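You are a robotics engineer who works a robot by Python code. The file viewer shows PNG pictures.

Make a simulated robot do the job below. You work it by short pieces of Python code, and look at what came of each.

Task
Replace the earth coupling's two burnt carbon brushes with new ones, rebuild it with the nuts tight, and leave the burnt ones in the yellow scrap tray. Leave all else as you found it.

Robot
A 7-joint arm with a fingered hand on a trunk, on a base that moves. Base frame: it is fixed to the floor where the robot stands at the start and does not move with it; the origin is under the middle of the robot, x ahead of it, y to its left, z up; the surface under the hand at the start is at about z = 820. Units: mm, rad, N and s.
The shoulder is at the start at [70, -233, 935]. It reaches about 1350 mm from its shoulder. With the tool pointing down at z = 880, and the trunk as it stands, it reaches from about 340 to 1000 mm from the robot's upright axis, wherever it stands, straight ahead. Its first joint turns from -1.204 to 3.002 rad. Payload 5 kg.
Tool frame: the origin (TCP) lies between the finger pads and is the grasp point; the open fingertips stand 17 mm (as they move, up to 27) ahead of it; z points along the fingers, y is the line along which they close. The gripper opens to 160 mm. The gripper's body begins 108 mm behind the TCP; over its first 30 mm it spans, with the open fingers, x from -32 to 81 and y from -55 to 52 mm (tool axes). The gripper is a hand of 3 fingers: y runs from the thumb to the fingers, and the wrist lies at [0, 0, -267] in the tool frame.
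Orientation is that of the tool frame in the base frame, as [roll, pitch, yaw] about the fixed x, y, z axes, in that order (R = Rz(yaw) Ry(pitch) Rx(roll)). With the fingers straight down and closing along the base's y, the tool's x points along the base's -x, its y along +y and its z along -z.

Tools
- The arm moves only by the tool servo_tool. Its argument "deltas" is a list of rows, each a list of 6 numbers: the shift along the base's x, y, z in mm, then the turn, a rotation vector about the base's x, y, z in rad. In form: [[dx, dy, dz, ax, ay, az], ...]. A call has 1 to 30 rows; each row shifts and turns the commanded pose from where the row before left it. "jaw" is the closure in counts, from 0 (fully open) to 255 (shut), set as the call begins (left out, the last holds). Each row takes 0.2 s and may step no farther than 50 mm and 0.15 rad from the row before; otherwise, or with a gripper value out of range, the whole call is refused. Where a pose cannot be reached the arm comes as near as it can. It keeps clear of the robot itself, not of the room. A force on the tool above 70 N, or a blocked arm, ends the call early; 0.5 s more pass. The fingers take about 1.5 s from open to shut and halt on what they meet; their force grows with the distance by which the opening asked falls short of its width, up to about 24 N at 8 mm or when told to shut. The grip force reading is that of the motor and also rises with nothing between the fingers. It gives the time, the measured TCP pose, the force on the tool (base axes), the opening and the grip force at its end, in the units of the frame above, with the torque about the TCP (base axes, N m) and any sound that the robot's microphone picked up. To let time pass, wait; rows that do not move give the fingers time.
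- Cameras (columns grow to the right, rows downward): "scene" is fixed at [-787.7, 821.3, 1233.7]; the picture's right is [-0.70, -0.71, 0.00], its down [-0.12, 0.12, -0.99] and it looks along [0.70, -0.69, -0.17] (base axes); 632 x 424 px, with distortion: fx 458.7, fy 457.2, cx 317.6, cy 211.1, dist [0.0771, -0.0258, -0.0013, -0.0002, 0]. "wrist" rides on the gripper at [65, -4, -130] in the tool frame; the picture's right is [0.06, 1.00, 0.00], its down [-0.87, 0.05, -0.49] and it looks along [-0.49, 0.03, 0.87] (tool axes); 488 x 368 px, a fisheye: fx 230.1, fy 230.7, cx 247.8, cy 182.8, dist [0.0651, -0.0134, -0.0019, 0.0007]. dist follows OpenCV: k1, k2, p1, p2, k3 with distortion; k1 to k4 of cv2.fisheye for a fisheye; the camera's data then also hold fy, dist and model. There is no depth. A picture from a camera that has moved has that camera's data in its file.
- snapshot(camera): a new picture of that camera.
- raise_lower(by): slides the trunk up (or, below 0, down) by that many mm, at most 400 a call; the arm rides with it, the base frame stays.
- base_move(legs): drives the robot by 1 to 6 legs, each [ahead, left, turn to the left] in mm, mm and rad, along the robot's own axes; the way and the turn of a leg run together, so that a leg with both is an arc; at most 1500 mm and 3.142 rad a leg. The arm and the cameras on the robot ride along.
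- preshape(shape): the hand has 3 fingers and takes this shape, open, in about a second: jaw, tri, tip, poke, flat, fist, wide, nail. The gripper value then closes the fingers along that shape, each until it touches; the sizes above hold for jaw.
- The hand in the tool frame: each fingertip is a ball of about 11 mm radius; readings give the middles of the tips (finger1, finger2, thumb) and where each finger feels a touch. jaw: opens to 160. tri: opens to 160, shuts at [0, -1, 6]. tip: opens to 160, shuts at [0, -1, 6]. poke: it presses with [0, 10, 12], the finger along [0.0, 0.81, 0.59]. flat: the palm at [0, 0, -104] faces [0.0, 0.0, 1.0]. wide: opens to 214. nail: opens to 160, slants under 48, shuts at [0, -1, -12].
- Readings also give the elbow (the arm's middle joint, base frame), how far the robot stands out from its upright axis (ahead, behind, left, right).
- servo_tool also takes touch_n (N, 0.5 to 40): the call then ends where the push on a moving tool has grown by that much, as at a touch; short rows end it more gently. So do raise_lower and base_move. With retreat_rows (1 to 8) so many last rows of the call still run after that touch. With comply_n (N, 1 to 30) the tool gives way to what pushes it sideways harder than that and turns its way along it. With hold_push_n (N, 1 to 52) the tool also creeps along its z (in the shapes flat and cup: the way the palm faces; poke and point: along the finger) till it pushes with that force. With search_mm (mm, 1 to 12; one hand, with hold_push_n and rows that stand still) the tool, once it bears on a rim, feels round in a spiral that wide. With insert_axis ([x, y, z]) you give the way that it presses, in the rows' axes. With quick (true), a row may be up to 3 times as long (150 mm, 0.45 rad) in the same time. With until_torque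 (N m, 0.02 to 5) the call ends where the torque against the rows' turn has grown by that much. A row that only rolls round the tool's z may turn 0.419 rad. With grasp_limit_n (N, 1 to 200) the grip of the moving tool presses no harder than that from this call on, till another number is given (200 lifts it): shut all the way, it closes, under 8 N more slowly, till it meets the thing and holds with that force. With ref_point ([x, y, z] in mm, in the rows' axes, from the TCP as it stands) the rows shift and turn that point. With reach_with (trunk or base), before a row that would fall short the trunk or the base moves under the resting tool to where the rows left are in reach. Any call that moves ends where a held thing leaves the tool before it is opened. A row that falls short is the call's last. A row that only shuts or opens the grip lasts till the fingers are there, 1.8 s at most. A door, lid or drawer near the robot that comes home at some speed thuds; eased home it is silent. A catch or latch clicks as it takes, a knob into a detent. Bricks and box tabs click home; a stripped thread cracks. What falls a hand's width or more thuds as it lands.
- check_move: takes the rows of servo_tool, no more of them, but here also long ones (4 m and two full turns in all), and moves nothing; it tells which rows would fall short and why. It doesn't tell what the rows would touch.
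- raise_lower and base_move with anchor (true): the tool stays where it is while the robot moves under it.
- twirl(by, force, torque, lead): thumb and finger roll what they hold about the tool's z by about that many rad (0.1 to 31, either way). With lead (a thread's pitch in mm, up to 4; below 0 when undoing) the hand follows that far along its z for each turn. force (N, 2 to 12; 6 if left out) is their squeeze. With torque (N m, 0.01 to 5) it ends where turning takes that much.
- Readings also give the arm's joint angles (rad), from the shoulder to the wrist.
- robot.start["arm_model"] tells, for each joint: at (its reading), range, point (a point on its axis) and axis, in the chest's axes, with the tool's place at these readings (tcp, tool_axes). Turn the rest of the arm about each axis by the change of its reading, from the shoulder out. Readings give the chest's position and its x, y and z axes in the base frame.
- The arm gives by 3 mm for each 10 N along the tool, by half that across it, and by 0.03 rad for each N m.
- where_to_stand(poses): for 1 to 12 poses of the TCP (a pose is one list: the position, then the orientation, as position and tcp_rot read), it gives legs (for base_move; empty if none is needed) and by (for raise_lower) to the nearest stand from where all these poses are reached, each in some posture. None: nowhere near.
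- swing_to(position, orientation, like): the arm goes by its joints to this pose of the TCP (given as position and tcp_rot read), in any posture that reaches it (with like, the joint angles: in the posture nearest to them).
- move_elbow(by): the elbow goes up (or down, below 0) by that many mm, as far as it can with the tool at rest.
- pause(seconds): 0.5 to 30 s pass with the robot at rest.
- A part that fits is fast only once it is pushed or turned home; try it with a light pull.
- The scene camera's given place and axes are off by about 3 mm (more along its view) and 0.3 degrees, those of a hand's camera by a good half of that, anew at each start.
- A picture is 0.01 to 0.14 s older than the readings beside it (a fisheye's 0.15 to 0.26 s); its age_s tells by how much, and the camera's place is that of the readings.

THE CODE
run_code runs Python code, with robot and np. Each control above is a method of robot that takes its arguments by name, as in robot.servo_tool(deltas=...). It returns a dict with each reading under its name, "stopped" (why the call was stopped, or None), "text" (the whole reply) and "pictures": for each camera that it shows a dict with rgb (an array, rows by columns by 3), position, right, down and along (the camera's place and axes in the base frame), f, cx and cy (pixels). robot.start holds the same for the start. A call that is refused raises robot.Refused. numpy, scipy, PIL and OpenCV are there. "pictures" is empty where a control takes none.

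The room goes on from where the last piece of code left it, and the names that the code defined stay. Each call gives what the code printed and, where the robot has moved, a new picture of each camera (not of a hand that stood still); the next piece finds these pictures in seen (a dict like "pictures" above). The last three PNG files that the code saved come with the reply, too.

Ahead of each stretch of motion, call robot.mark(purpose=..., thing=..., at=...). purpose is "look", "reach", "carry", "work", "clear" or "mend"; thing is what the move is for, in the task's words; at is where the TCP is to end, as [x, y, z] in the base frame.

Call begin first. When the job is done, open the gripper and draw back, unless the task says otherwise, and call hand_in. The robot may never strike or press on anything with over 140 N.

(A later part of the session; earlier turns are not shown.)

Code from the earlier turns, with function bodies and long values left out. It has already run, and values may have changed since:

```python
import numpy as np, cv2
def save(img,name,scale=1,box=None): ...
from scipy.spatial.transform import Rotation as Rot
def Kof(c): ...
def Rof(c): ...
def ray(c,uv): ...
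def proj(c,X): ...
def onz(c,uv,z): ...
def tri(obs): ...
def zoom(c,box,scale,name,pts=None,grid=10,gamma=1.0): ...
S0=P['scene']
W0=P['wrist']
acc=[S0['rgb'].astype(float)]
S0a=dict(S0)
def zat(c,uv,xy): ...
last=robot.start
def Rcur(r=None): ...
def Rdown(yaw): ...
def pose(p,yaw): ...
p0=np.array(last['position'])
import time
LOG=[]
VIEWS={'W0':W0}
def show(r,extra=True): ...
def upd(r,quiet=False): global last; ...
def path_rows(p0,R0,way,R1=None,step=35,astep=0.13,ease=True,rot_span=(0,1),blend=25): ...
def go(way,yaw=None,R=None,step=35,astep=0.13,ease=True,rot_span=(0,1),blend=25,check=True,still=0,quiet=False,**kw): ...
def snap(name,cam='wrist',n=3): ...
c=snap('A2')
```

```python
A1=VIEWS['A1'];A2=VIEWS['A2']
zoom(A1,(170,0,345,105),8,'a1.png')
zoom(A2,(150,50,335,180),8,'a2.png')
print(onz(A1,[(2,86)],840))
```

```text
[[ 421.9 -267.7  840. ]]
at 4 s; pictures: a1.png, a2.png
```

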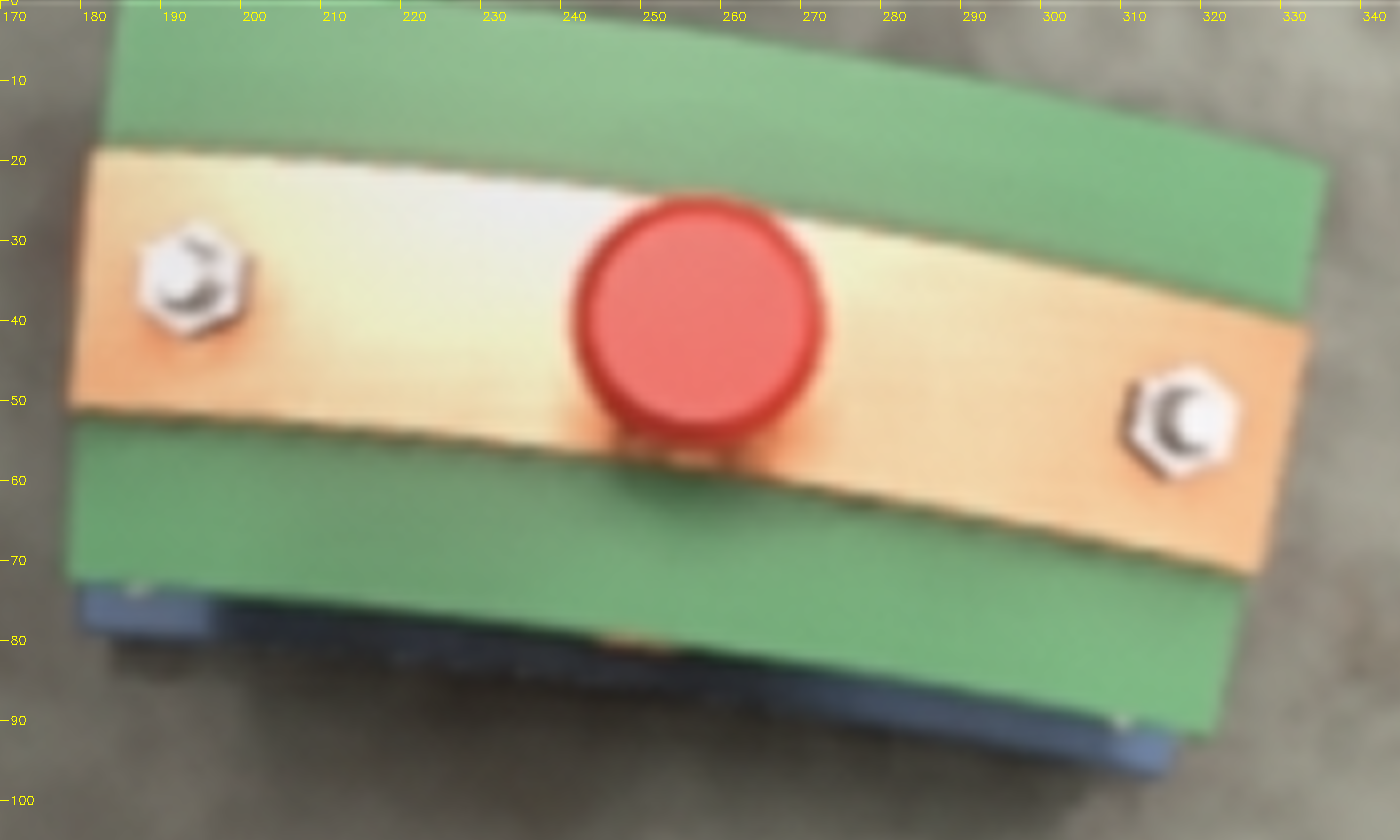

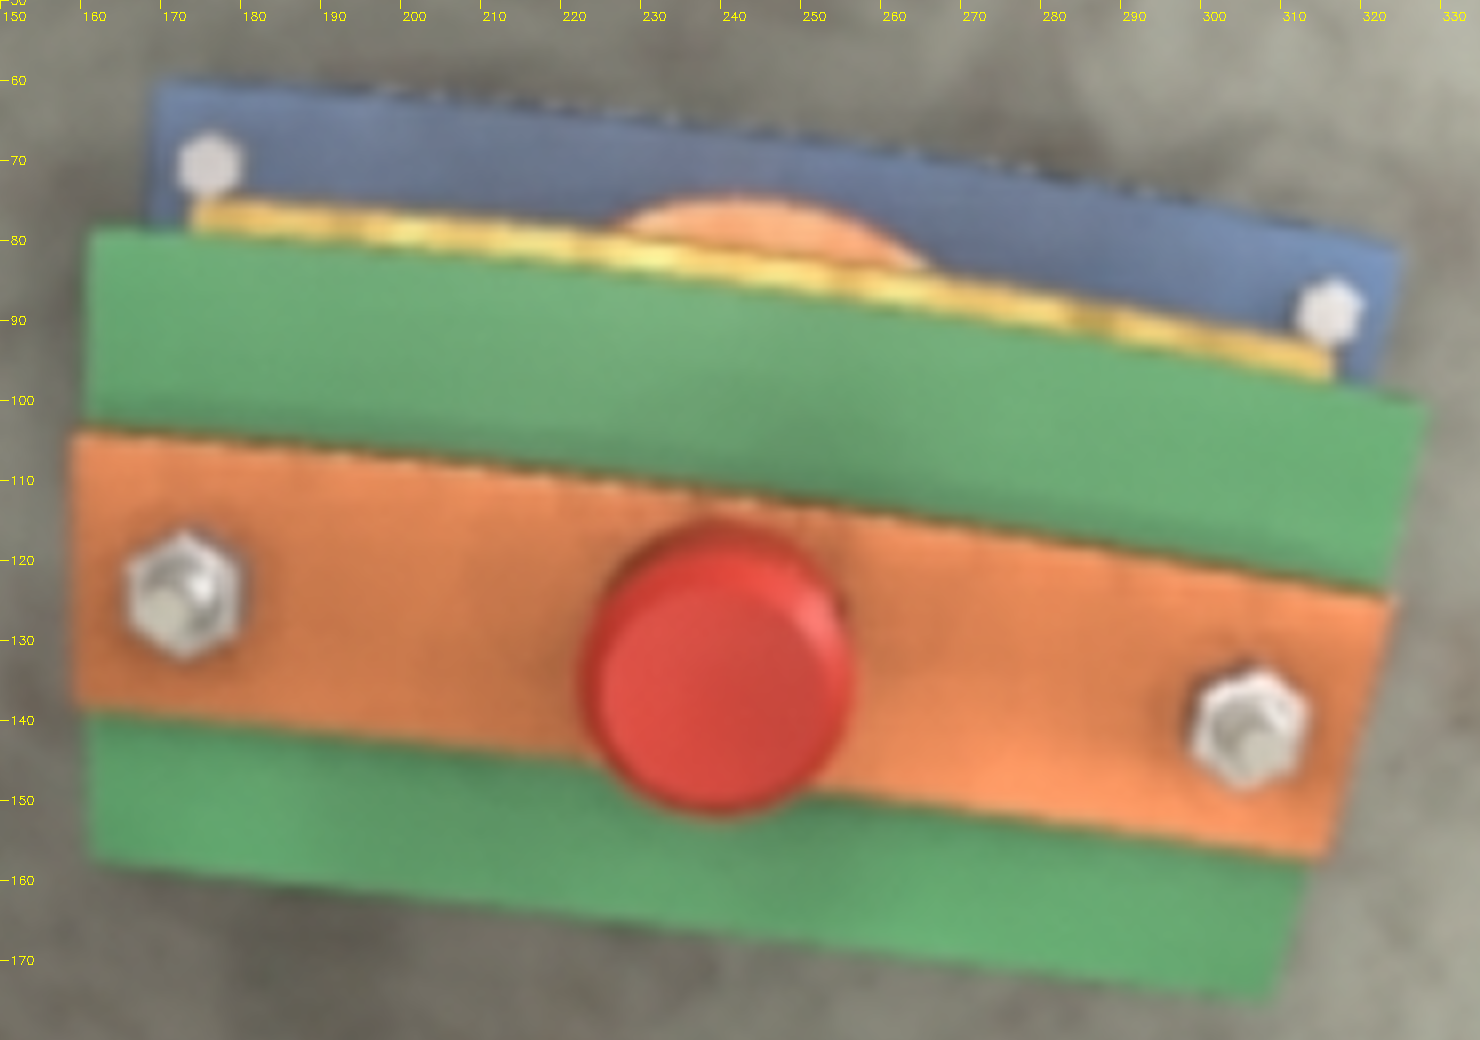

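```python
def z1(x,y): return (170+x/8,y/8)
def z2(x,y): return (150+x/8,50+y/8)
F={'strap_fr':(z1(90,148),z2(72,431)),'strap_br':(z1(68,408),z2(75,707)),'strap_fl':(z1(1311,328),z2(1399,598)),'strap_bl':(z1(1260,576),z2(1326,860)),
'green_br':(z1(66,581),z2(90,860)),'green_bl':(z1(1214,737),z2(1272,1001)),'green_fl':(z1(1329,166),z2(1432,404)),
'captop':(z1(699,319),z2(714,692)),'nutR':(z1(190,279),z2(181,600)),'nutL':(z1(1184,422),z2(1251,732)),'studR':(z1(183,276),z2(163,608)),'studL':(z1(1190,420),z2(1258,751))}
X={}
for k,(a,b) in F.items():
    X[k],e=tri([(A1,a),(A2,b)]); print(k,X[k],e)
print(np.linalg.norm(X['strap_fr']-X['strap_fl']),np.linalg.norm(X['strap_fr']-X['strap_br']),np.linalg.norm(X['green_fl']-X['green_bl']),np.linalg.norm(X['nutR']-X['nutL']))
print('brush top',tri([(A1,(326.7,217.5)),(A2,(315.7,265.5)),(W0,(345,115))]))
print('rack',tri([(A1,(455.5,39)),(A2,(460,84))]),tri([(A1,(478.5,54.5)),(A2,(483,97.5))]),tri([(A1,(418.5,163)),(W0,(426.7,75))]),tri([(A1,(442,168.5)),(W0,(450,86))]))
print('spanner',tri([(A1,(58,49)),(A2,(44,99))]),tri([(A1,(66.5,129)),(A2,(61,177)),(W0,(87,36))]))
print('cap r',onz(A1,[z1(572,322),z1(826,322)],950))
print('nut',onz(A1,[z1(138,280),z1(245,280),z1(195,220),z1(188,338)],938))
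print(A2['position'],A2['right'],A2['down'],A2['along'])
```

```text
strap_fr [379.3 162.9 937.2] [array([0.1, 0.1]), array([-0.1, -0.1])]
strap_br [412.6 160.5 937. ] [array([0. , 0.1]), array([-0. , -0.1])]
strap_fl [390.6 316.4 936.1] [array([-0.4,  0. ]), array([ 0.5, -0. ])]
strap_bl [423.8 313.4 937.2] [array([-0.6,  0. ]), array([0.6, 0. ])]
green_br [435.2 158.3 931.3] [array([-0.1,  0.1]), array([ 0.1, -0. ])]
green_bl [446.2 312.  931.9] [array([-0.6, -0. ]), array([0.6, 0. ])]
green_fl [368.1 317.8 932.1] [array([-0.4,  0.1]), array([ 0.5, -0. ])]
captop [401.5 238.  956.9] [array([-0.5, -0. ]), array([0.6, 0. ])]
nutR [397.2 177.4 944.2] [array([-0.2,  0. ]), array([ 0.2, -0. ])]
nutL [406.  298.9 943.9] [array([-0.4,  0. ]), array([ 0.4, -0. ])]
studR [397.1 177.  948. ] [array([-0.7, -0.1]), array([0.7, 0.1])]
studL [406.1 298.  950.1] [array([-0.2,  0. ]), array([ 0.2, -0. ])]
153.9558603255998 33.403252293823506 78.3560673326694 121.77945546346669
brush top (array([663.8, 387.7, 866. ]), [array([-0.2,  0.7]), array([ 0.4, -0.5]), array([-0.2, -0.2])])
rack (array([308.5, 590.5, 829.9]), [array([-0.2,  0.4]), array([ 0.2, -0.4])]) (array([314.3, 664.2, 830.6]), [array([-0. ,  0.4]), array([ 0.1, -0.4])]) (array([556.5, 580.6, 825.1]), [array([ 0.3, -0.1]), array([-0.2,  0.1])]) (array([562.2, 657.8, 824.4]), [array([ 0.5, -0. ]), array([-0.5,  0.1])])
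spanner (array([ 379.9, -102.1,  821.8]), [array([0.3, 0.2]), array([-0.3, -0.2])]) (array([ 528.7, -103.7,  824.8]), [array([0.8, 0.1]), array([-0.1, -0. ]), array([-0.7, -0.1])])
cap r [[402.1 224.  950. ]
 [399.9 253.5 950. ]]
nut [[396.5 169.6 938. ]
 [396.7 183.2 938. ]
 [389.  176.6 938. ]
 [404.  176.2 938. ]]
[ 341.1  240.8 1140. ] [-0.1  1.   0. ] [0.9 0.1 0.5] [ 0.5  0.  -0.9]
at 4 s; pictures: none, as the robot has not moved
```

```python
TH=-0.072
p0=np.array(last['position'])
for tgt,yaw in [((370,625,840),np.pi/2),((497,620,840),np.pi/2),((330,625,840),np.pi/2),((420,-268,850),0),((420,-268,850),np.pi/2)]:
    d=np.array(tgt)-p0
    print(tgt,round(yaw,2),robot.check_move(deltas=[list(d)+[0,0,yaw]])['text'].split('\n')[0])
ps=[pose((370,625,840),np.pi/2),pose((497,620,840),np.pi/2),pose((401,238,930),np.pi/2),pose((401,238,930),0),pose((397,177,935),0),pose((420,-268,850),0),pose((664,388,850),0)]
print(robot.where_to_stand(poses=ps)['text'])
print(robot.where_to_stand(poses=[ps[0]]+ps[2:])['text'])
print(robot.where_to_stand(poses=ps[1:])['text'])
```

```text
(370, 625, 840) 1.57 would fall short: row 1 (row 1: the arm would meet the robot's body; short by 255.0 mm and 0.96 rad; no clear posture reaches the last pose from here; it does with the base 0.0 mm ahead and 200.0 to the left; with reach_with the robot looks for a place from which the rows are in reach)
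(497, 620, 840) 1.57 would fall short: row 1 (row 1: the arm would meet the robot's body; short by 260.0 mm and 0.96 rad; no clear posture reaches the last pose from here; it does with the base 0.0 mm ahead and 200.0 to the left; it does with the tool turned by [0.524, 0.0, 0.0] rad about the base axes; with reach_with the robot looks for a place from which the rows are in reach)
(330, 625, 840) 1.57 would fall short: row 1 (row 1: the arm would meet the robot's body; short by 260.0 mm and 0.96 rad; no clear posture reaches the last pose from here; it does with the base 0.0 mm ahead and 300.0 to the left; with reach_with the robot looks for a place from which the rows are in reach)
(420, -268, 850) 0 would fall short: row 1 (row 1: joint 1, 4 at its end (1 is at the shoulder); short by 98.0 mm and 0.0 rad; the last pose is in reach with the trunk moved by -50.0 mm; with reach_with the robot looks for a place from which the rows are in reach)
(420, -268, 850) 1.57 would fall short: row 1 (row 1: joint 1, 4 at its end (1 is at the shoulder); short by 98.0 mm and 0.279 rad; the last pose is in reach with the trunk moved by -50.0 mm; with reach_with the robot looks for a place from which the rows are in reach)
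legs: [[0.0, 225.0, 0.0]]
by: 0.0
legs: [[-75.0, 75.0, 0.0], [0.0, 0.0, 0.262]]
by: 0.0
legs: [[0.0, 225.0, 0.0]]
by: 0.0
at 4 s; pictures: scene, wrist
```

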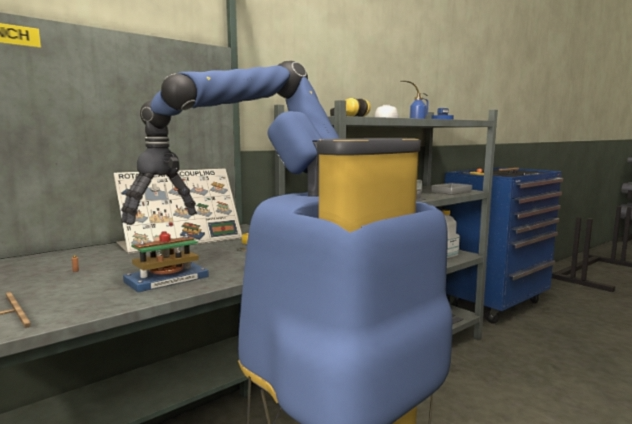

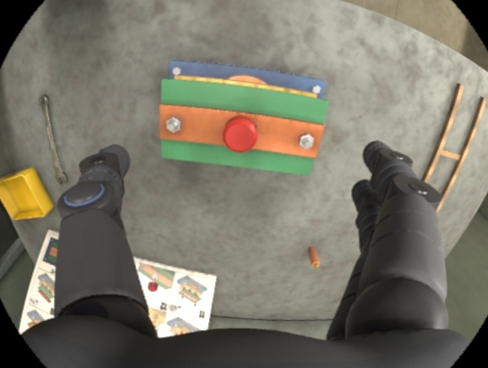

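```python
T=[((370,625,835),np.pi/2),((497,620,835),np.pi/2),((370,625,930),np.pi/2),((401,238,900),np.pi/2),((401,238,1000),0),((397,177,935),0),((420,-268,850),0),((664,388,850),0),((570,-230,880),0)]
def test(bx,by,h,T=T):
    ps=[]
    for p,yaw in T:
        q=Rot.from_euler('z',-h).apply(np.array(p)-[bx,by,0])
        ps.append(pose(q,yaw-h))
    return robot.where_to_stand(poses=ps)['text'].replace('\n',' ')
t0=time.time()
for b in [(-75,75,0.262),(-75,100,0.3),(-75,100,0.4),(-100,75,0.4),(-100,100,0.5),(-50,150,0.2),(0,225,0),(-50,225,0),(-120,40,0.5)]:
    print(b,test(*b))
print(time.time()-t0)
```

```text
(-75, 75, 0.262) legs: [[0.0, 75.0, 0.0]] by: 0.0
(-75, 100, 0.3) legs: [] by: 0.0
(-75, 100, 0.4) legs: [] by: 0.0
(-100, 75, 0.4) legs: [] by: 0.0
(-100, 100, 0.5) legs: [] by: 0.0
(-50, 150, 0.2) legs: [] by: 0.0
(0, 225, 0) legs: [] by: 100.0
(-50, 225, 0) legs: [] by: 0.0
(-120, 40, 0.5) legs: [] by: 0.0
3.9025919437408447
at 4 s; pictures: scene, wrist
```

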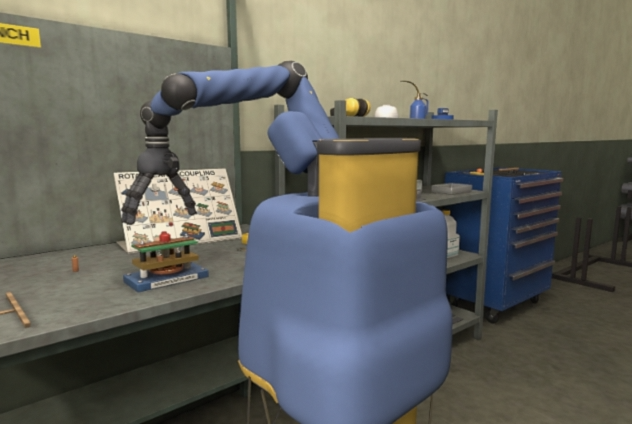

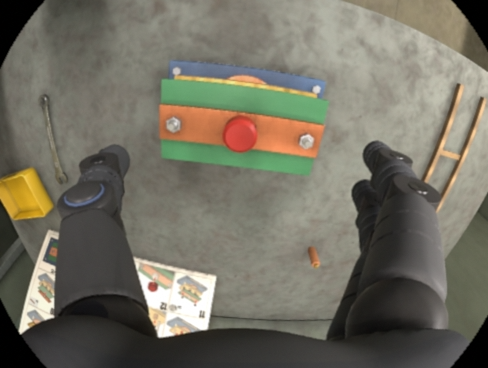

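```python
robot.mark(purpose='reach',thing='red cap of the earth coupling',at=[402,238,985])
r=upd(robot.base_move(legs=[[-79,119,0.4]],anchor=True))
print(r['robot x, y, heading'],r['chest position'])
c=snap('A3'); zoom(c,(150,50,335,180),8,'a2.png')
```

```text
t 7.7 pos [405.9, 242.0, 1010.2] rot [3.139, 0.001, 3.137] F [0.2, 0.1, -0.2] M [0.01, 0.02, -0.03] w 160.1 gf 0.1 stopped None
    fingertips: [[15.2, 89.5, 6.2], [-15.4, 90.1, 6.1], [0.3, -91.6, 5.2]]
    joint angles: [2.585, 0.504, -1.819, 2.077, -1.368, 0.89, 1.948]
[-103.3, 97.8, 0.392] [-98.3, 98.1, 935.1]
at 8 s; pictures: scene, wrist, a2.png
```

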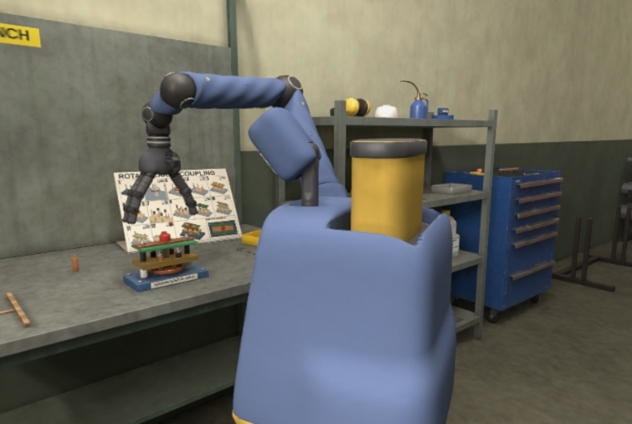

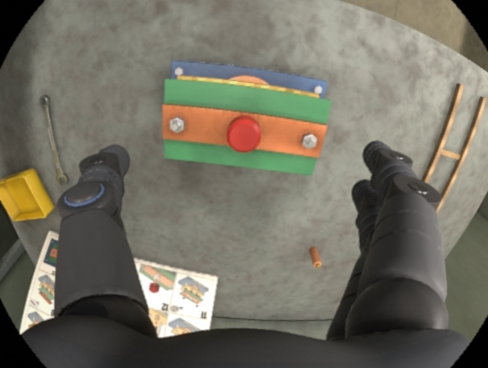

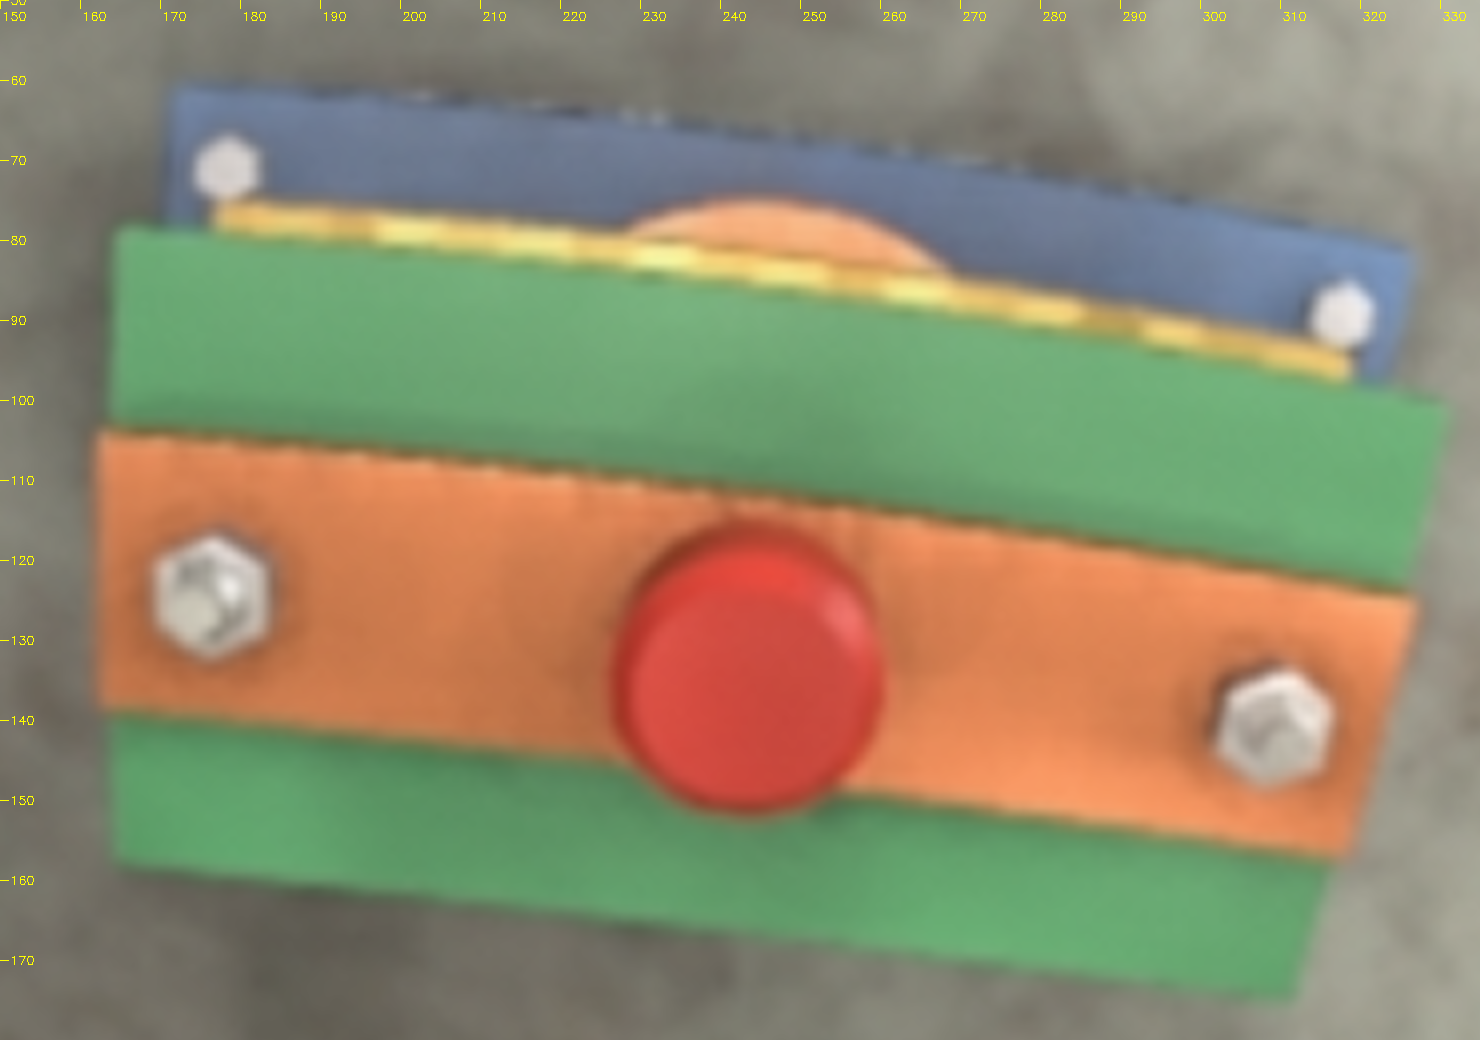

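```python
A3=VIEWS['A3']
print(onz(A3,[z2(742,692)],956.9),onz(A3,[z2(98,431),z2(1418,599)],937))
Y90=np.pi/2+TH
go([(401.6,238,985)],yaw=Y90,jaw=140)
c=snap('A4'); zoom(c,(120,0,380,300),4,'a2.png')
```

```text
[[401.  235.3 956.9]] [[379.  161.  937. ]
 [390.1 312.8 937. ]]
t 11.1 pos [400.8, 237.8, 984.7] rot [-3.141, 0.001, -1.643] F [0.3, -0.2, -0.1] M [0.03, 0.01, 0.0] w 71.5 gf 0.1 stopped None
    fingertips: [[14.4, 46.1, 6.7], [-14.3, 45.7, 6.1], [0.5, -47.2, 4.8]]
    joint angles: [2.656, 0.494, -1.939, 2.133, -1.208, 0.888, 0.52]
    joints allow a turn about the tool's z of: [2.443, -3.491]
at 11 s; pictures: scene, wrist, a2.png
```

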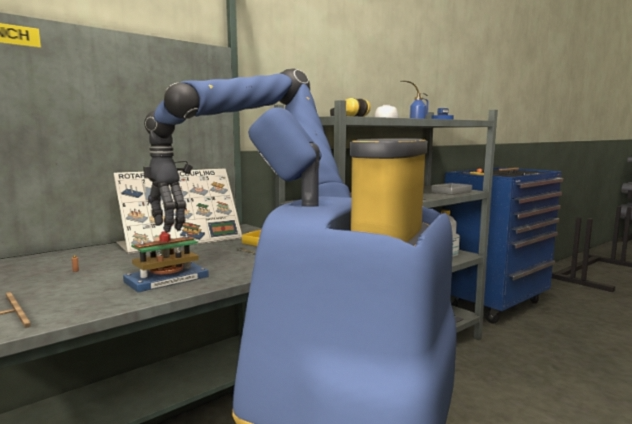

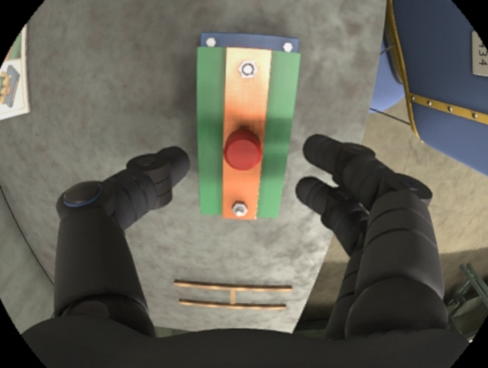

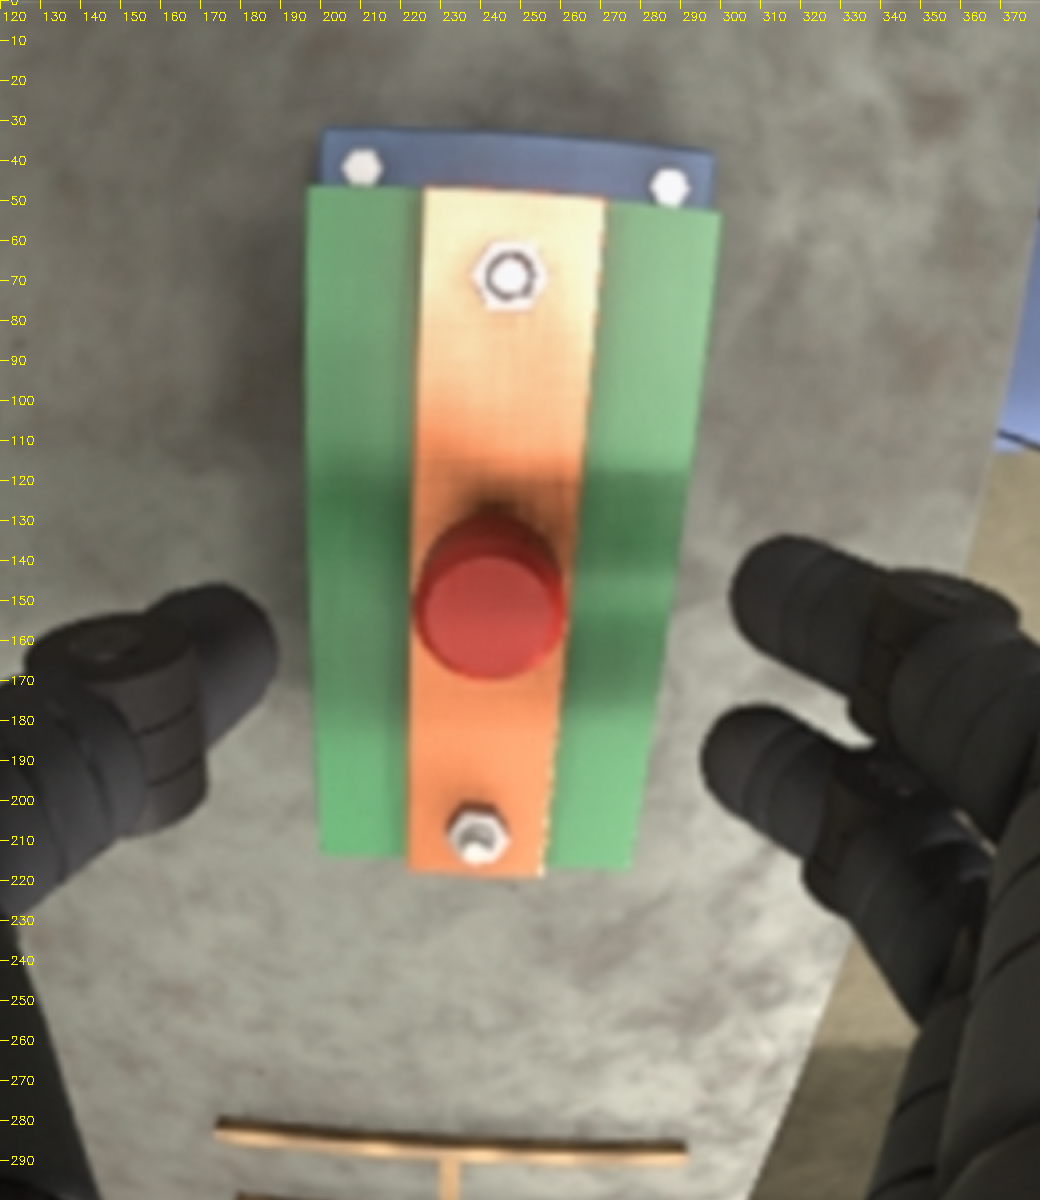

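```python
A4=VIEWS['A4']
zoom(A4,(185,20,315,130),10,'a1.png')
zoom(A4,(160,120,330,230),8,'a2.png')
Rt=Rot.from_euler('xyz',A4['rot'])
tips=A4['tcp']+Rt.apply(np.array(A4['tips']))
print(proj(A4,tips))
for k,c in VIEWS.items():
    if 'tcp' in c:
        Rt=Rot.from_euler('xyz',c['rot']); print(k,Rt.inv().apply(c['position']-c['tcp']).round(2).tolist(),(Rt.inv().apply(Rof(c))).round(4).tolist())
```

```text
[[320.4 153.2]
 [311.9 191. ]
 [178.2 165.6]]
A1 [64.56, -4.46, -129.77] [[0.0631, 0.9981, 0.0011], [-0.8686, 0.0554, -0.4924], [-0.4914, 0.0301, 0.8704]]
A2 [65.35, -3.69, -128.43] [[0.0602, 0.9982, -0.0006], [-0.8687, 0.052, -0.4926], [-0.4918, 0.0302, 0.8702]]
A3 [64.44, -6.46, -129.88] [[0.064, 0.9979, 0.0002], [-0.8691, 0.0559, -0.4915], [-0.4905, 0.0314, 0.8709]]
A4 [66.3, -4.88, -130.56] [[0.0616, 0.9982, 0.0003], [-0.8698, 0.0539, -0.4904], [-0.4894, 0.0299, 0.8715]]
at 11 s; pictures: a1.png, a2.png
```

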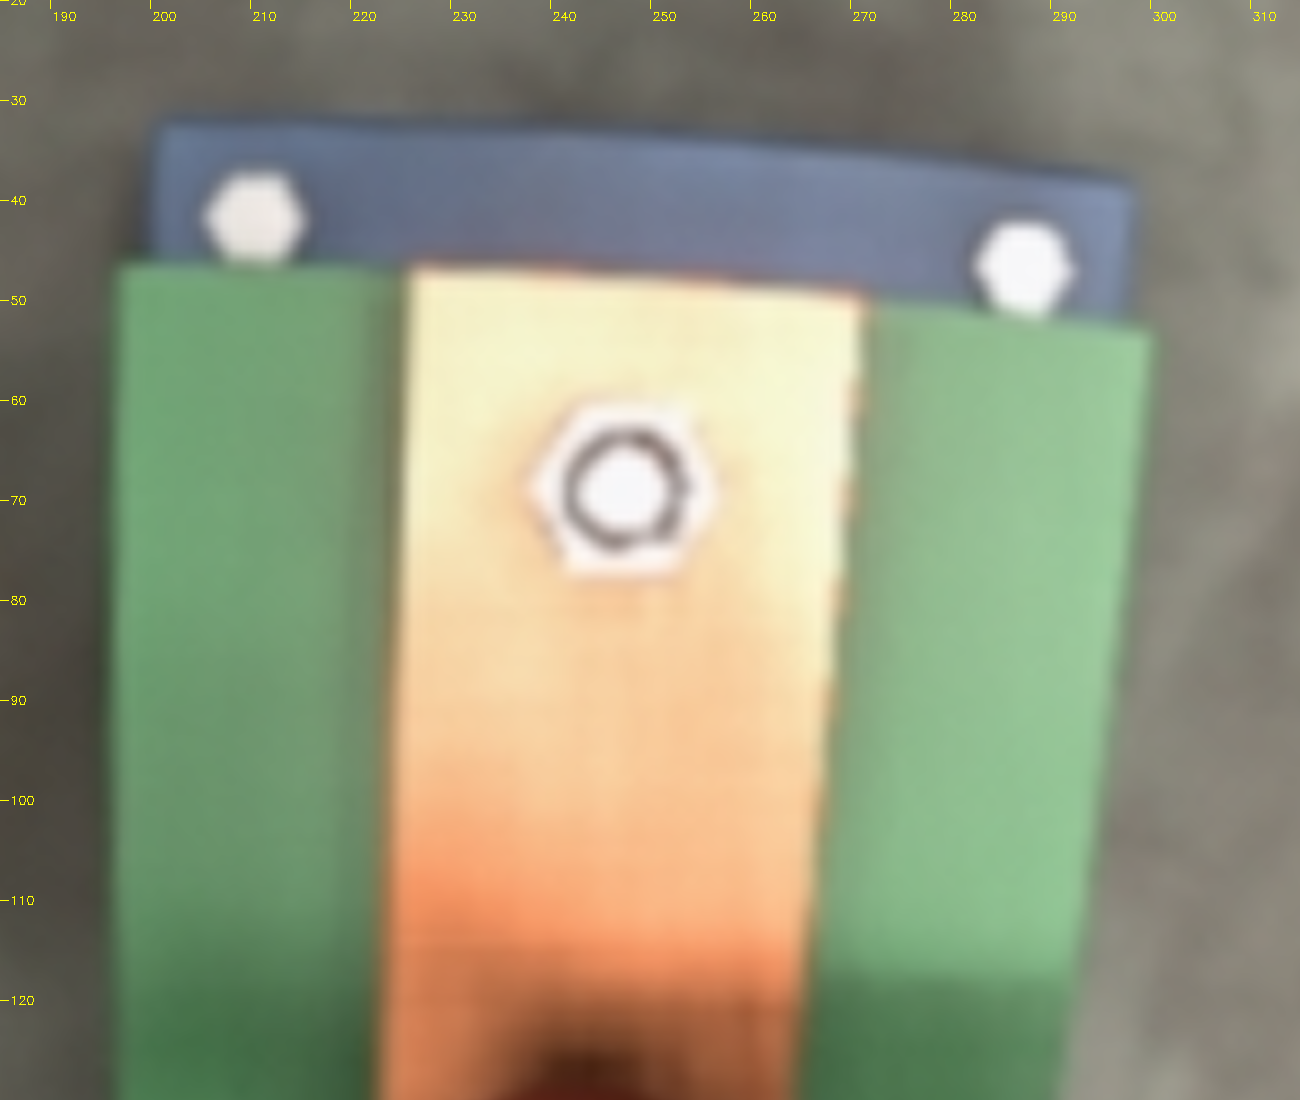

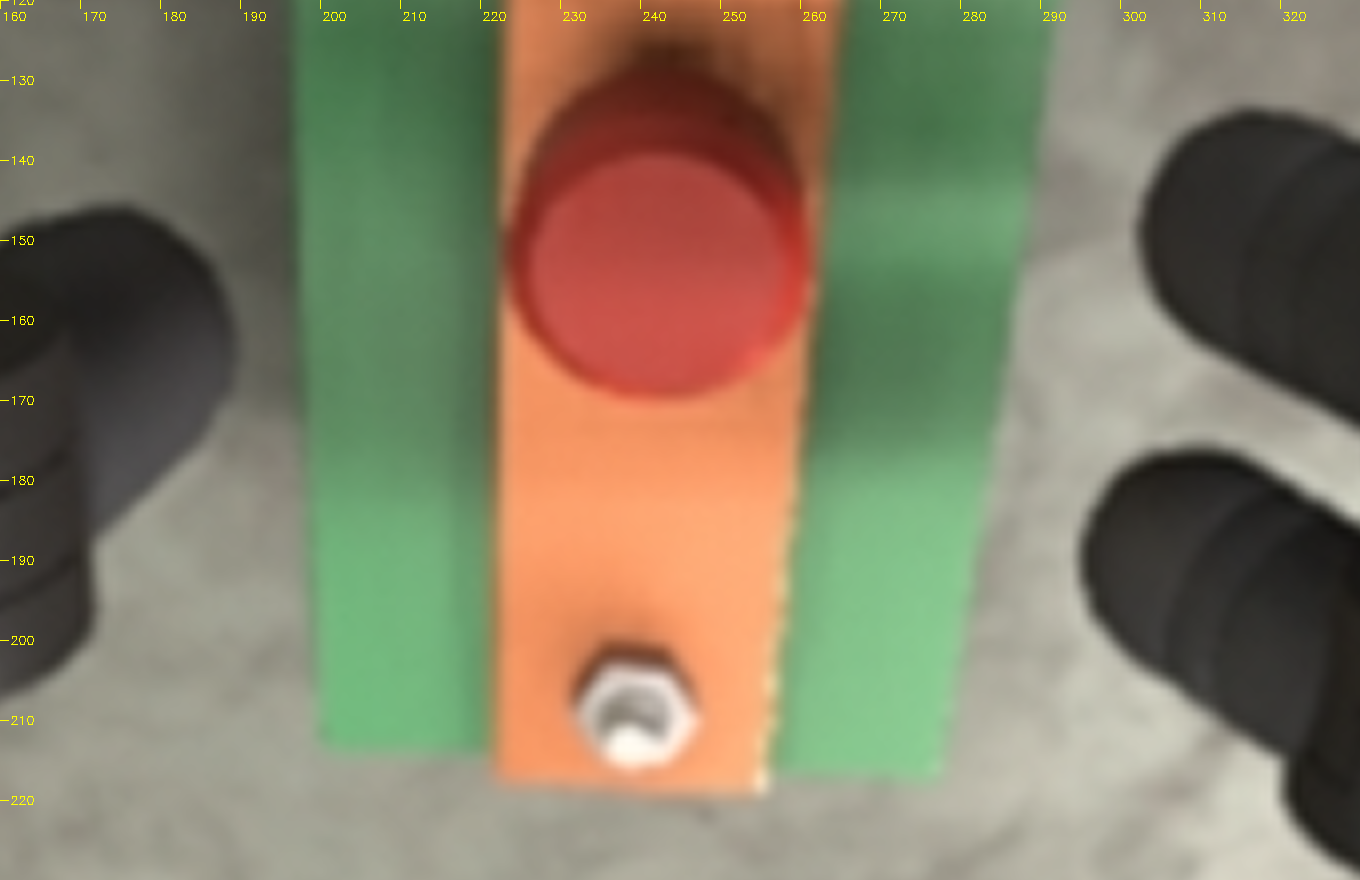

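```python
for i in range(3):
    r=robot.snapshot(camera='wrist'); c=r['pictures']['wrist']
    print({k:v for k,v in r.items() if k!='pictures'}, c['position'],c['along'].tolist())
print(seen['wrist']['position'], last['pictures'].keys(), [ (k,v['position']) for k,v in last['pictures'].items()])
print(last['text'])
```

```text
{'stopped': None, 'text': 'taken', 'taken': ''} [ 400.8  171.2 1115.2] [0.0061, 0.4911, -0.871]
{'stopped': None, 'text': 'taken', 'taken': ''} [ 400.8  171.2 1115.2] [0.0061, 0.4911, -0.871]
{'stopped': None, 'text': 'taken', 'taken': ''} [ 400.8  171.2 1115.2] [0.0061, 0.4911, -0.871]
[ 400.8  171.2 1115.2] dict_keys([]) []
time_s: 11.1
position: [400.8, 237.8, 984.7]
tcp_rot: [-3.141, 0.001, -1.643]
contact_force: [0.3, -0.2, -0.1]
moment: [0.03, 0.01, 0.0]
width: 71.5
grip_force: 0.1
shape: jaw
fingertips: [[14.4, 46.1, 6.7], [-14.3, 45.7, 6.1], [0.5, -47.2, 4.8]]
joint angles: [2.656, 0.494, -1.939, 2.133, -1.208, 0.888, 0.52]
elbow: [374.6, -213.2, 1380.3]
joints allow a turn about the tool's z of: [2.443, -3.491]
trunk travel left (down, up): [-325.0, 615.0]
robot x, y, heading: [-103.2, 97.7, 0.392]
stands out: [604.0, 280.0, 280.0, 561.0]
chest position: [-98.4, 98.1, 934.9]
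chest axes: [[0.9241, 0.3822, -0.003], [-0.3822, 0.9241, 0.003], [0.0039, -0.0016, 1.0]]
at 11 s; pictures: none, as the robot has not moved
```

```python
from scipy.optimize import least_squares
def z4a(x,y): return (185+x/10,20+y/10)
def z4b(x,y): return (160+x/8,120+y/8)
OBS=[]
for k,(a,b) in F.items():
    if k.startswith('stud'): continue
    OBS+= [('A1',k,a),('A2',k,b)]
OBS+=[('A2','green_fr',z2(90,229)),('A2','bolt_fr',z2(210,166)),('A2','bolt_fl',z2(1329,313))]
OBS+=[('A3',k,z2(*p)) for k,p in {'strap_fr':(98,431),'strap_br':(100,708),'strap_fl':(1419,599),'strap_bl':(1351,860),'green_br':(113,861),'green_bl':(1295,1002),'green_fl':(1451,404),'green_fr':(117,227),'captop':(744,692),'bolt_fr':(228,169),'bolt_fl':(1343,315),'nutR':(210,601),'nutL':(1275,731)}.items()]
OBS+=[('A4',k,z4a(*p)) for k,p in {'strap_br':(410,267),'strap_fr':(866,295),'green_br':(115,263),'green_fr':(1153,330),'bolt_br':(255,218),'bolt_fr':(1024,269),'nutR':(624,489)}.items()]
OBS+=[('A4',k,z4b(*p)) for k,p in {'strap_bl':(495,783),'strap_fl':(766,796),'green_bl':(319,749),'green_fl':(941,774),'captop':(658,270),'nutL':(637,714)}.items()]
def corr(c,m):
    c=dict(c); Rm=Rof(c)
    c['position']=c['position']+Rm.T@m[:3]
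    Rn=Rot.from_rotvec(m[3:6]).as_matrix()@Rm
    c['right'],c['down'],c['along']=Rn
    return c
def model(q):
    cx,cy,th,sl,sw,gw,zs,zg,zc,nd,zn,bx,by,zb=q
    L={'captop':(0,0,zc),'nutR':(0,-nd,zn),'nutL':(0,nd,zn)}
    for a,sx in (('f',-1),('b',1)):
        for b,sy in (('r',-1),('l',1)):
            L['strap_'+a+b]=(sx*sw,sy*sl,zs); L['green_'+a+b]=(sx*gw,sy*sl,zg); L['bolt_'+a+b]=(sx*bx,sy*by,zb)
    Rz=Rot.from_euler('z',th)
    return {k:Rz.apply(v)+[cx,cy,0] for k,v in L.items()}
names=['A1','A2','A3','A4']
def res(x,sp=0.3,sr=0.001):
    q=x[:14]; m=x[14:20]; sh=x[20:23]; dv=x[23:].reshape(-1,6)
    M=model(q); out=[]
    cs={n:corr(VIEWS[n],m+dv[i]) for i,n in enumerate(names)}
    for v,k,uv in OBS:
        Pw=M[k]
        if v in('A1','A2'): Pw=Rot.from_euler('z',sh[2]).apply(Pw-[q[0],q[1],0])+[q[0]+sh[0],q[1]+sh[1],0]
        out+=list((proj(cs[v],Pw)[0]-uv)/0.3)
    out+=list(m[:3]/1.5)+list(m[3:]/0.003)+list(sh/[3,3,0.005])+list((dv/([sp]*3+[sr]*3)).ravel())
    return np.array(out)
x0=np.r_[401,236,TH,77,17,39,937,931,957,61,944,45,90,843,np.zeros(9+24)]
for sp,sr in((0.05,0.0002),(0.5,0.001)):
    s=least_squares(res,x0,args=(sp,sr),x_scale='jac')
    sd=np.sqrt(np.diag(np.linalg.inv(s.jac.T@s.jac)))
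    print('cost',s.cost,len(OBS)*2); print(s.x[:14].round(3).tolist()); print(sd[:14].round(2).tolist()); print(s.x[14:23].round(4).tolist()); print(sd[14:23].round(4).tolist()); print(s.x[23:].reshape(-1,6).round(4).tolist())
```

```text
cost 39.17209689257266 98
[403.2, 238.378, -0.068, 76.799, 16.737, 39.301, 936.552, 931.627, 955.253, 61.094, 942.85, 41.065, 85.907, 853.532]
[0.11, 0.11, 0.0, 0.16, 0.08, 0.11, 1.55, 1.55, 1.58, 0.17, 1.56, 0.18, 0.32, 1.87]
[2.4651, 0.1798, 0.0554, 0.0078, -0.0016, 0.0051, 0.2796, 2.2153, -0.0003]
[0.3217, 0.8075, 1.3219, 0.0016, 0.0015, 0.0015, 0.1511, 0.1488, 0.0011]
[[-0.0192, 0.0043, 0.03, 0.0001, 0.0001, 0.0], [0.0186, -0.0271, 0.0099, -0.0001, -0.0001, -0.0], [0.0019, 0.0084, -0.0113, 0.0, -0.0, -0.0], [0.0015, 0.0146, -0.0286, 0.0, -0.0, -0.0]]
cost 22.804029249383 98
[403.244, 238.282, -0.072, 77.694, 16.939, 39.783, 933.825, 928.842, 953.382, 61.718, 940.443, 41.955, 87.595, 847.995]
[0.55, 0.55, 0.0, 0.58, 0.14, 0.3, 2.19, 2.22, 2.08, 0.47, 2.15, 0.39, 0.77, 3.03]
[2.3197, 0.4545, 0.2447, 0.0019, -0.0004, 0.0013, -0.5017, 2.1445, -0.0002]
[0.5944, 0.963, 1.3545, 0.002, 0.0018, 0.0026, 0.7016, 0.6629, 0.0015]
[[-0.3347, 0.0827, 0.8482, 0.0005, 0.0003, 0.0001], [0.2735, -0.5515, 0.0016, -0.0002, 0.0001, 0.0002], [0.1592, 0.3083, -0.2255, 0.0001, 0.0, -0.0], [0.1597, 0.211, -0.5971, -0.0001, -0.0005, -0.0002]]
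at 11 s; pictures: none, as the robot has not moved
```

```python
MNT=s.x[14:20].copy(); C=np.array([403.2,238.3]); TH=-0.071; Y90=np.pi/2+TH
def jw(w): return int(round(255*(1-w/160.)))
def rest(n=2,quiet=False,**kw): return upd(robot.servo_tool(deltas=[[0]*6]*n,**kw),quiet)
robot.mark(purpose='reach',thing='red cap',at=[405,238.2,951])
go([(405,238.2,951)],yaw=Y90,jaw=jw(48),step=8,touch_n=5)
c=snap('B1'); zoom(c,(160,100,330,260),6,'a1.png')
rest(1,jaw=255,grasp_limit_n=18)
c=snap('B2'); zoom(c,(160,100,330,260),6,'a2.png')
```

```text
t 13.0 pos [405.5, 238.9, 952.1] rot [3.14, 0.003, -1.643] F [-0.4, -0.7, 0.4] M [0.02, -0.03, 0.03] w 48.8 gf 0.0 stopped None
    fingertips: [[15.1, 36.0, 6.8], [-14.6, 35.5, 6.5], [0.2, -35.7, 4.7]]
    joint angles: [2.613, 0.499, -1.946, 2.169, -1.176, 0.829, 0.555]
    joints allow a turn about the tool's z of: [2.443, -3.665]
t 14.5 pos [405.6, 237.4, 950.9] rot [3.14, 0.001, -1.643] F [-2.1, 1.0, 0.7] M [-0.01, 0.0, 0.0] w 20.2 gf 14.0 stopped None
    mean force: [-0.18, 0.07, 0.21]
    fingertips: [[14.8, 18.0, 6.7], [-14.2, 22.6, 6.8], [-0.5, -24.4, 4.6]]
    touch: [[9.6, 11.6, 7.5], [-10.6, 15.6, 7.0], [-2.4, -13.8, 4.8]]
    joint angles: [2.613, 0.501, -1.946, 2.169, -1.176, 0.831, 0.555]
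    joints allow a turn about the tool's z of: [2.443, -3.665]
at 14 s; pictures: scene, wrist, a1.png, a2.png
```

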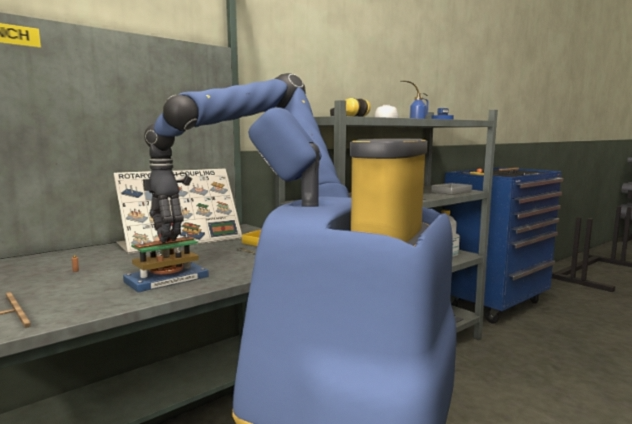

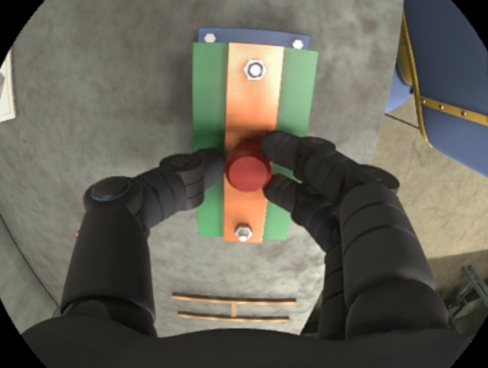

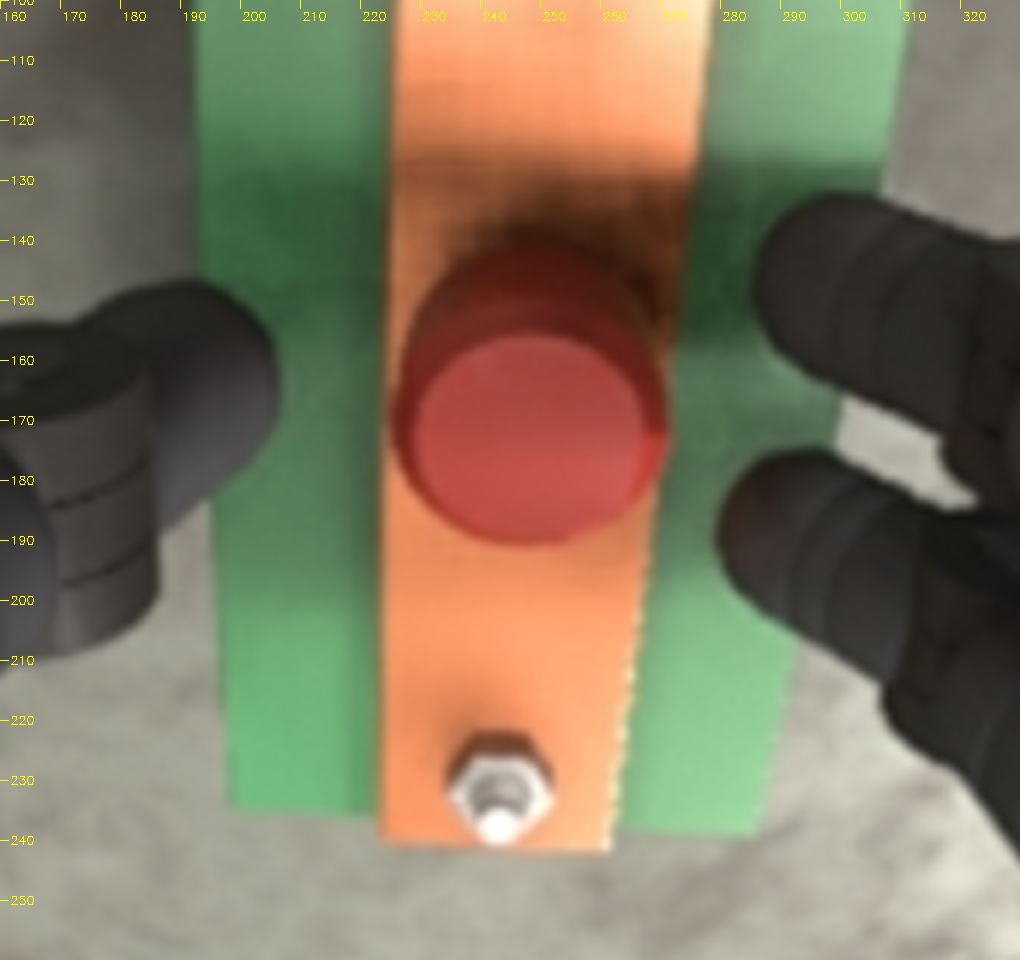

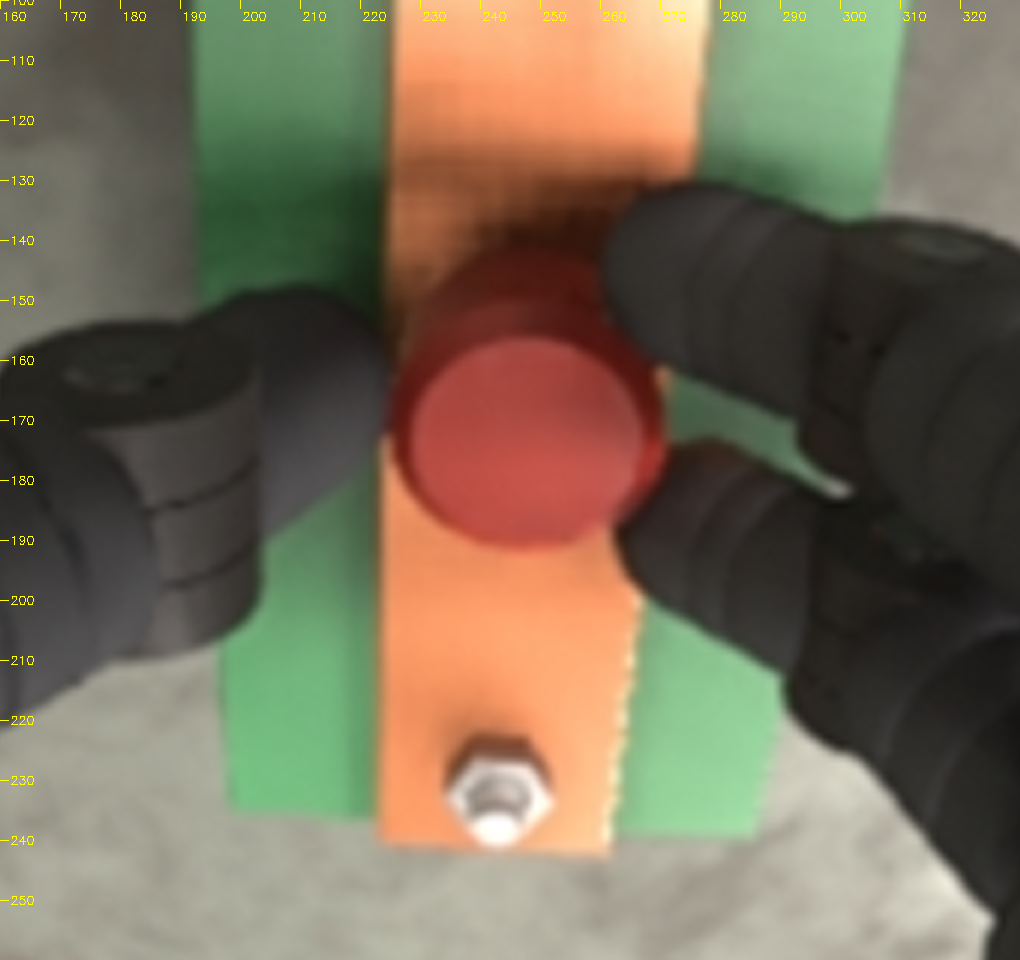

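```python
CAM_T=np.array([65.2,-4.4,-129.7])
for k in ['A3','A4','B1','B2']:
    c=VIEWS[k]; print(k,c['position'],c['tcp'],c['rot'].tolist(),c['along'].tolist(),c['right'].tolist())
def zb(x,y): return (160+x/6,100+y/6)
OBS+=[('B1',k,zb(*p)) for k,p in {'strap_bl':(381,842),'strap_fl':(612,853),'green_bl':(229,809),'green_fl':(760,837),'captop':(530,440),'nutL':(500,792)}.items()]
zoom(VIEWS['B1'],(180,15,330,100),9,'a1.png')
B1c=corr(VIEWS['B1'],MNT); Rt=Rot.from_euler('xyz',B1c['rot'])
pts=[]
for t in B1c['tips']:
    cc=B1c['tcp']+Rt.apply(t); d=cc-B1c['position']; d/=np.linalg.norm(d); u=np.cross(d,[1,0,0]); u/=np.linalg.norm(u); v=np.cross(d,u)
    pts+=list(proj(B1c,[cc+11*(np.cos(a)*u+np.sin(a)*v) for a in np.linspace(0,6.28,60)]))
zoom(B1c,(160,100,330,260),6,'a2.png',pts=pts,gamma=0.7)
print(onz(B1c,[zb(530,440)],953))
```

```text
A3 [ 341.3  235.5 1140. ] [ 405.9  242.  1010.2] [3.139, 0.001, 3.137] [0.4915, 0.0314, -0.8703] [-0.0594, 0.9982, 0.0023]
A4 [ 400.8  171.2 1115.2] [400.8 237.8 984.7] [-3.141, 0.001, -1.643] [0.0061, 0.4911, -0.871] [-1.0, 0.0106, -0.001]
B1 [ 406.3  171.9 1082.6] [405.5 238.9 952.1] [3.14, 0.003, -1.643] [0.0043, 0.4917, -0.8708] [-1.0, 0.0086, -0.0]
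B2 [ 404.6  170.7 1082.1] [405.6 237.4 950.9] [3.14, 0.001, -1.643] [0.0034, 0.4919, -0.8706] [-1.0, 0.0088, 0.001]
[[404.2 239.1 953. ]]
at 14 s; pictures: a1.png, a2.png
```

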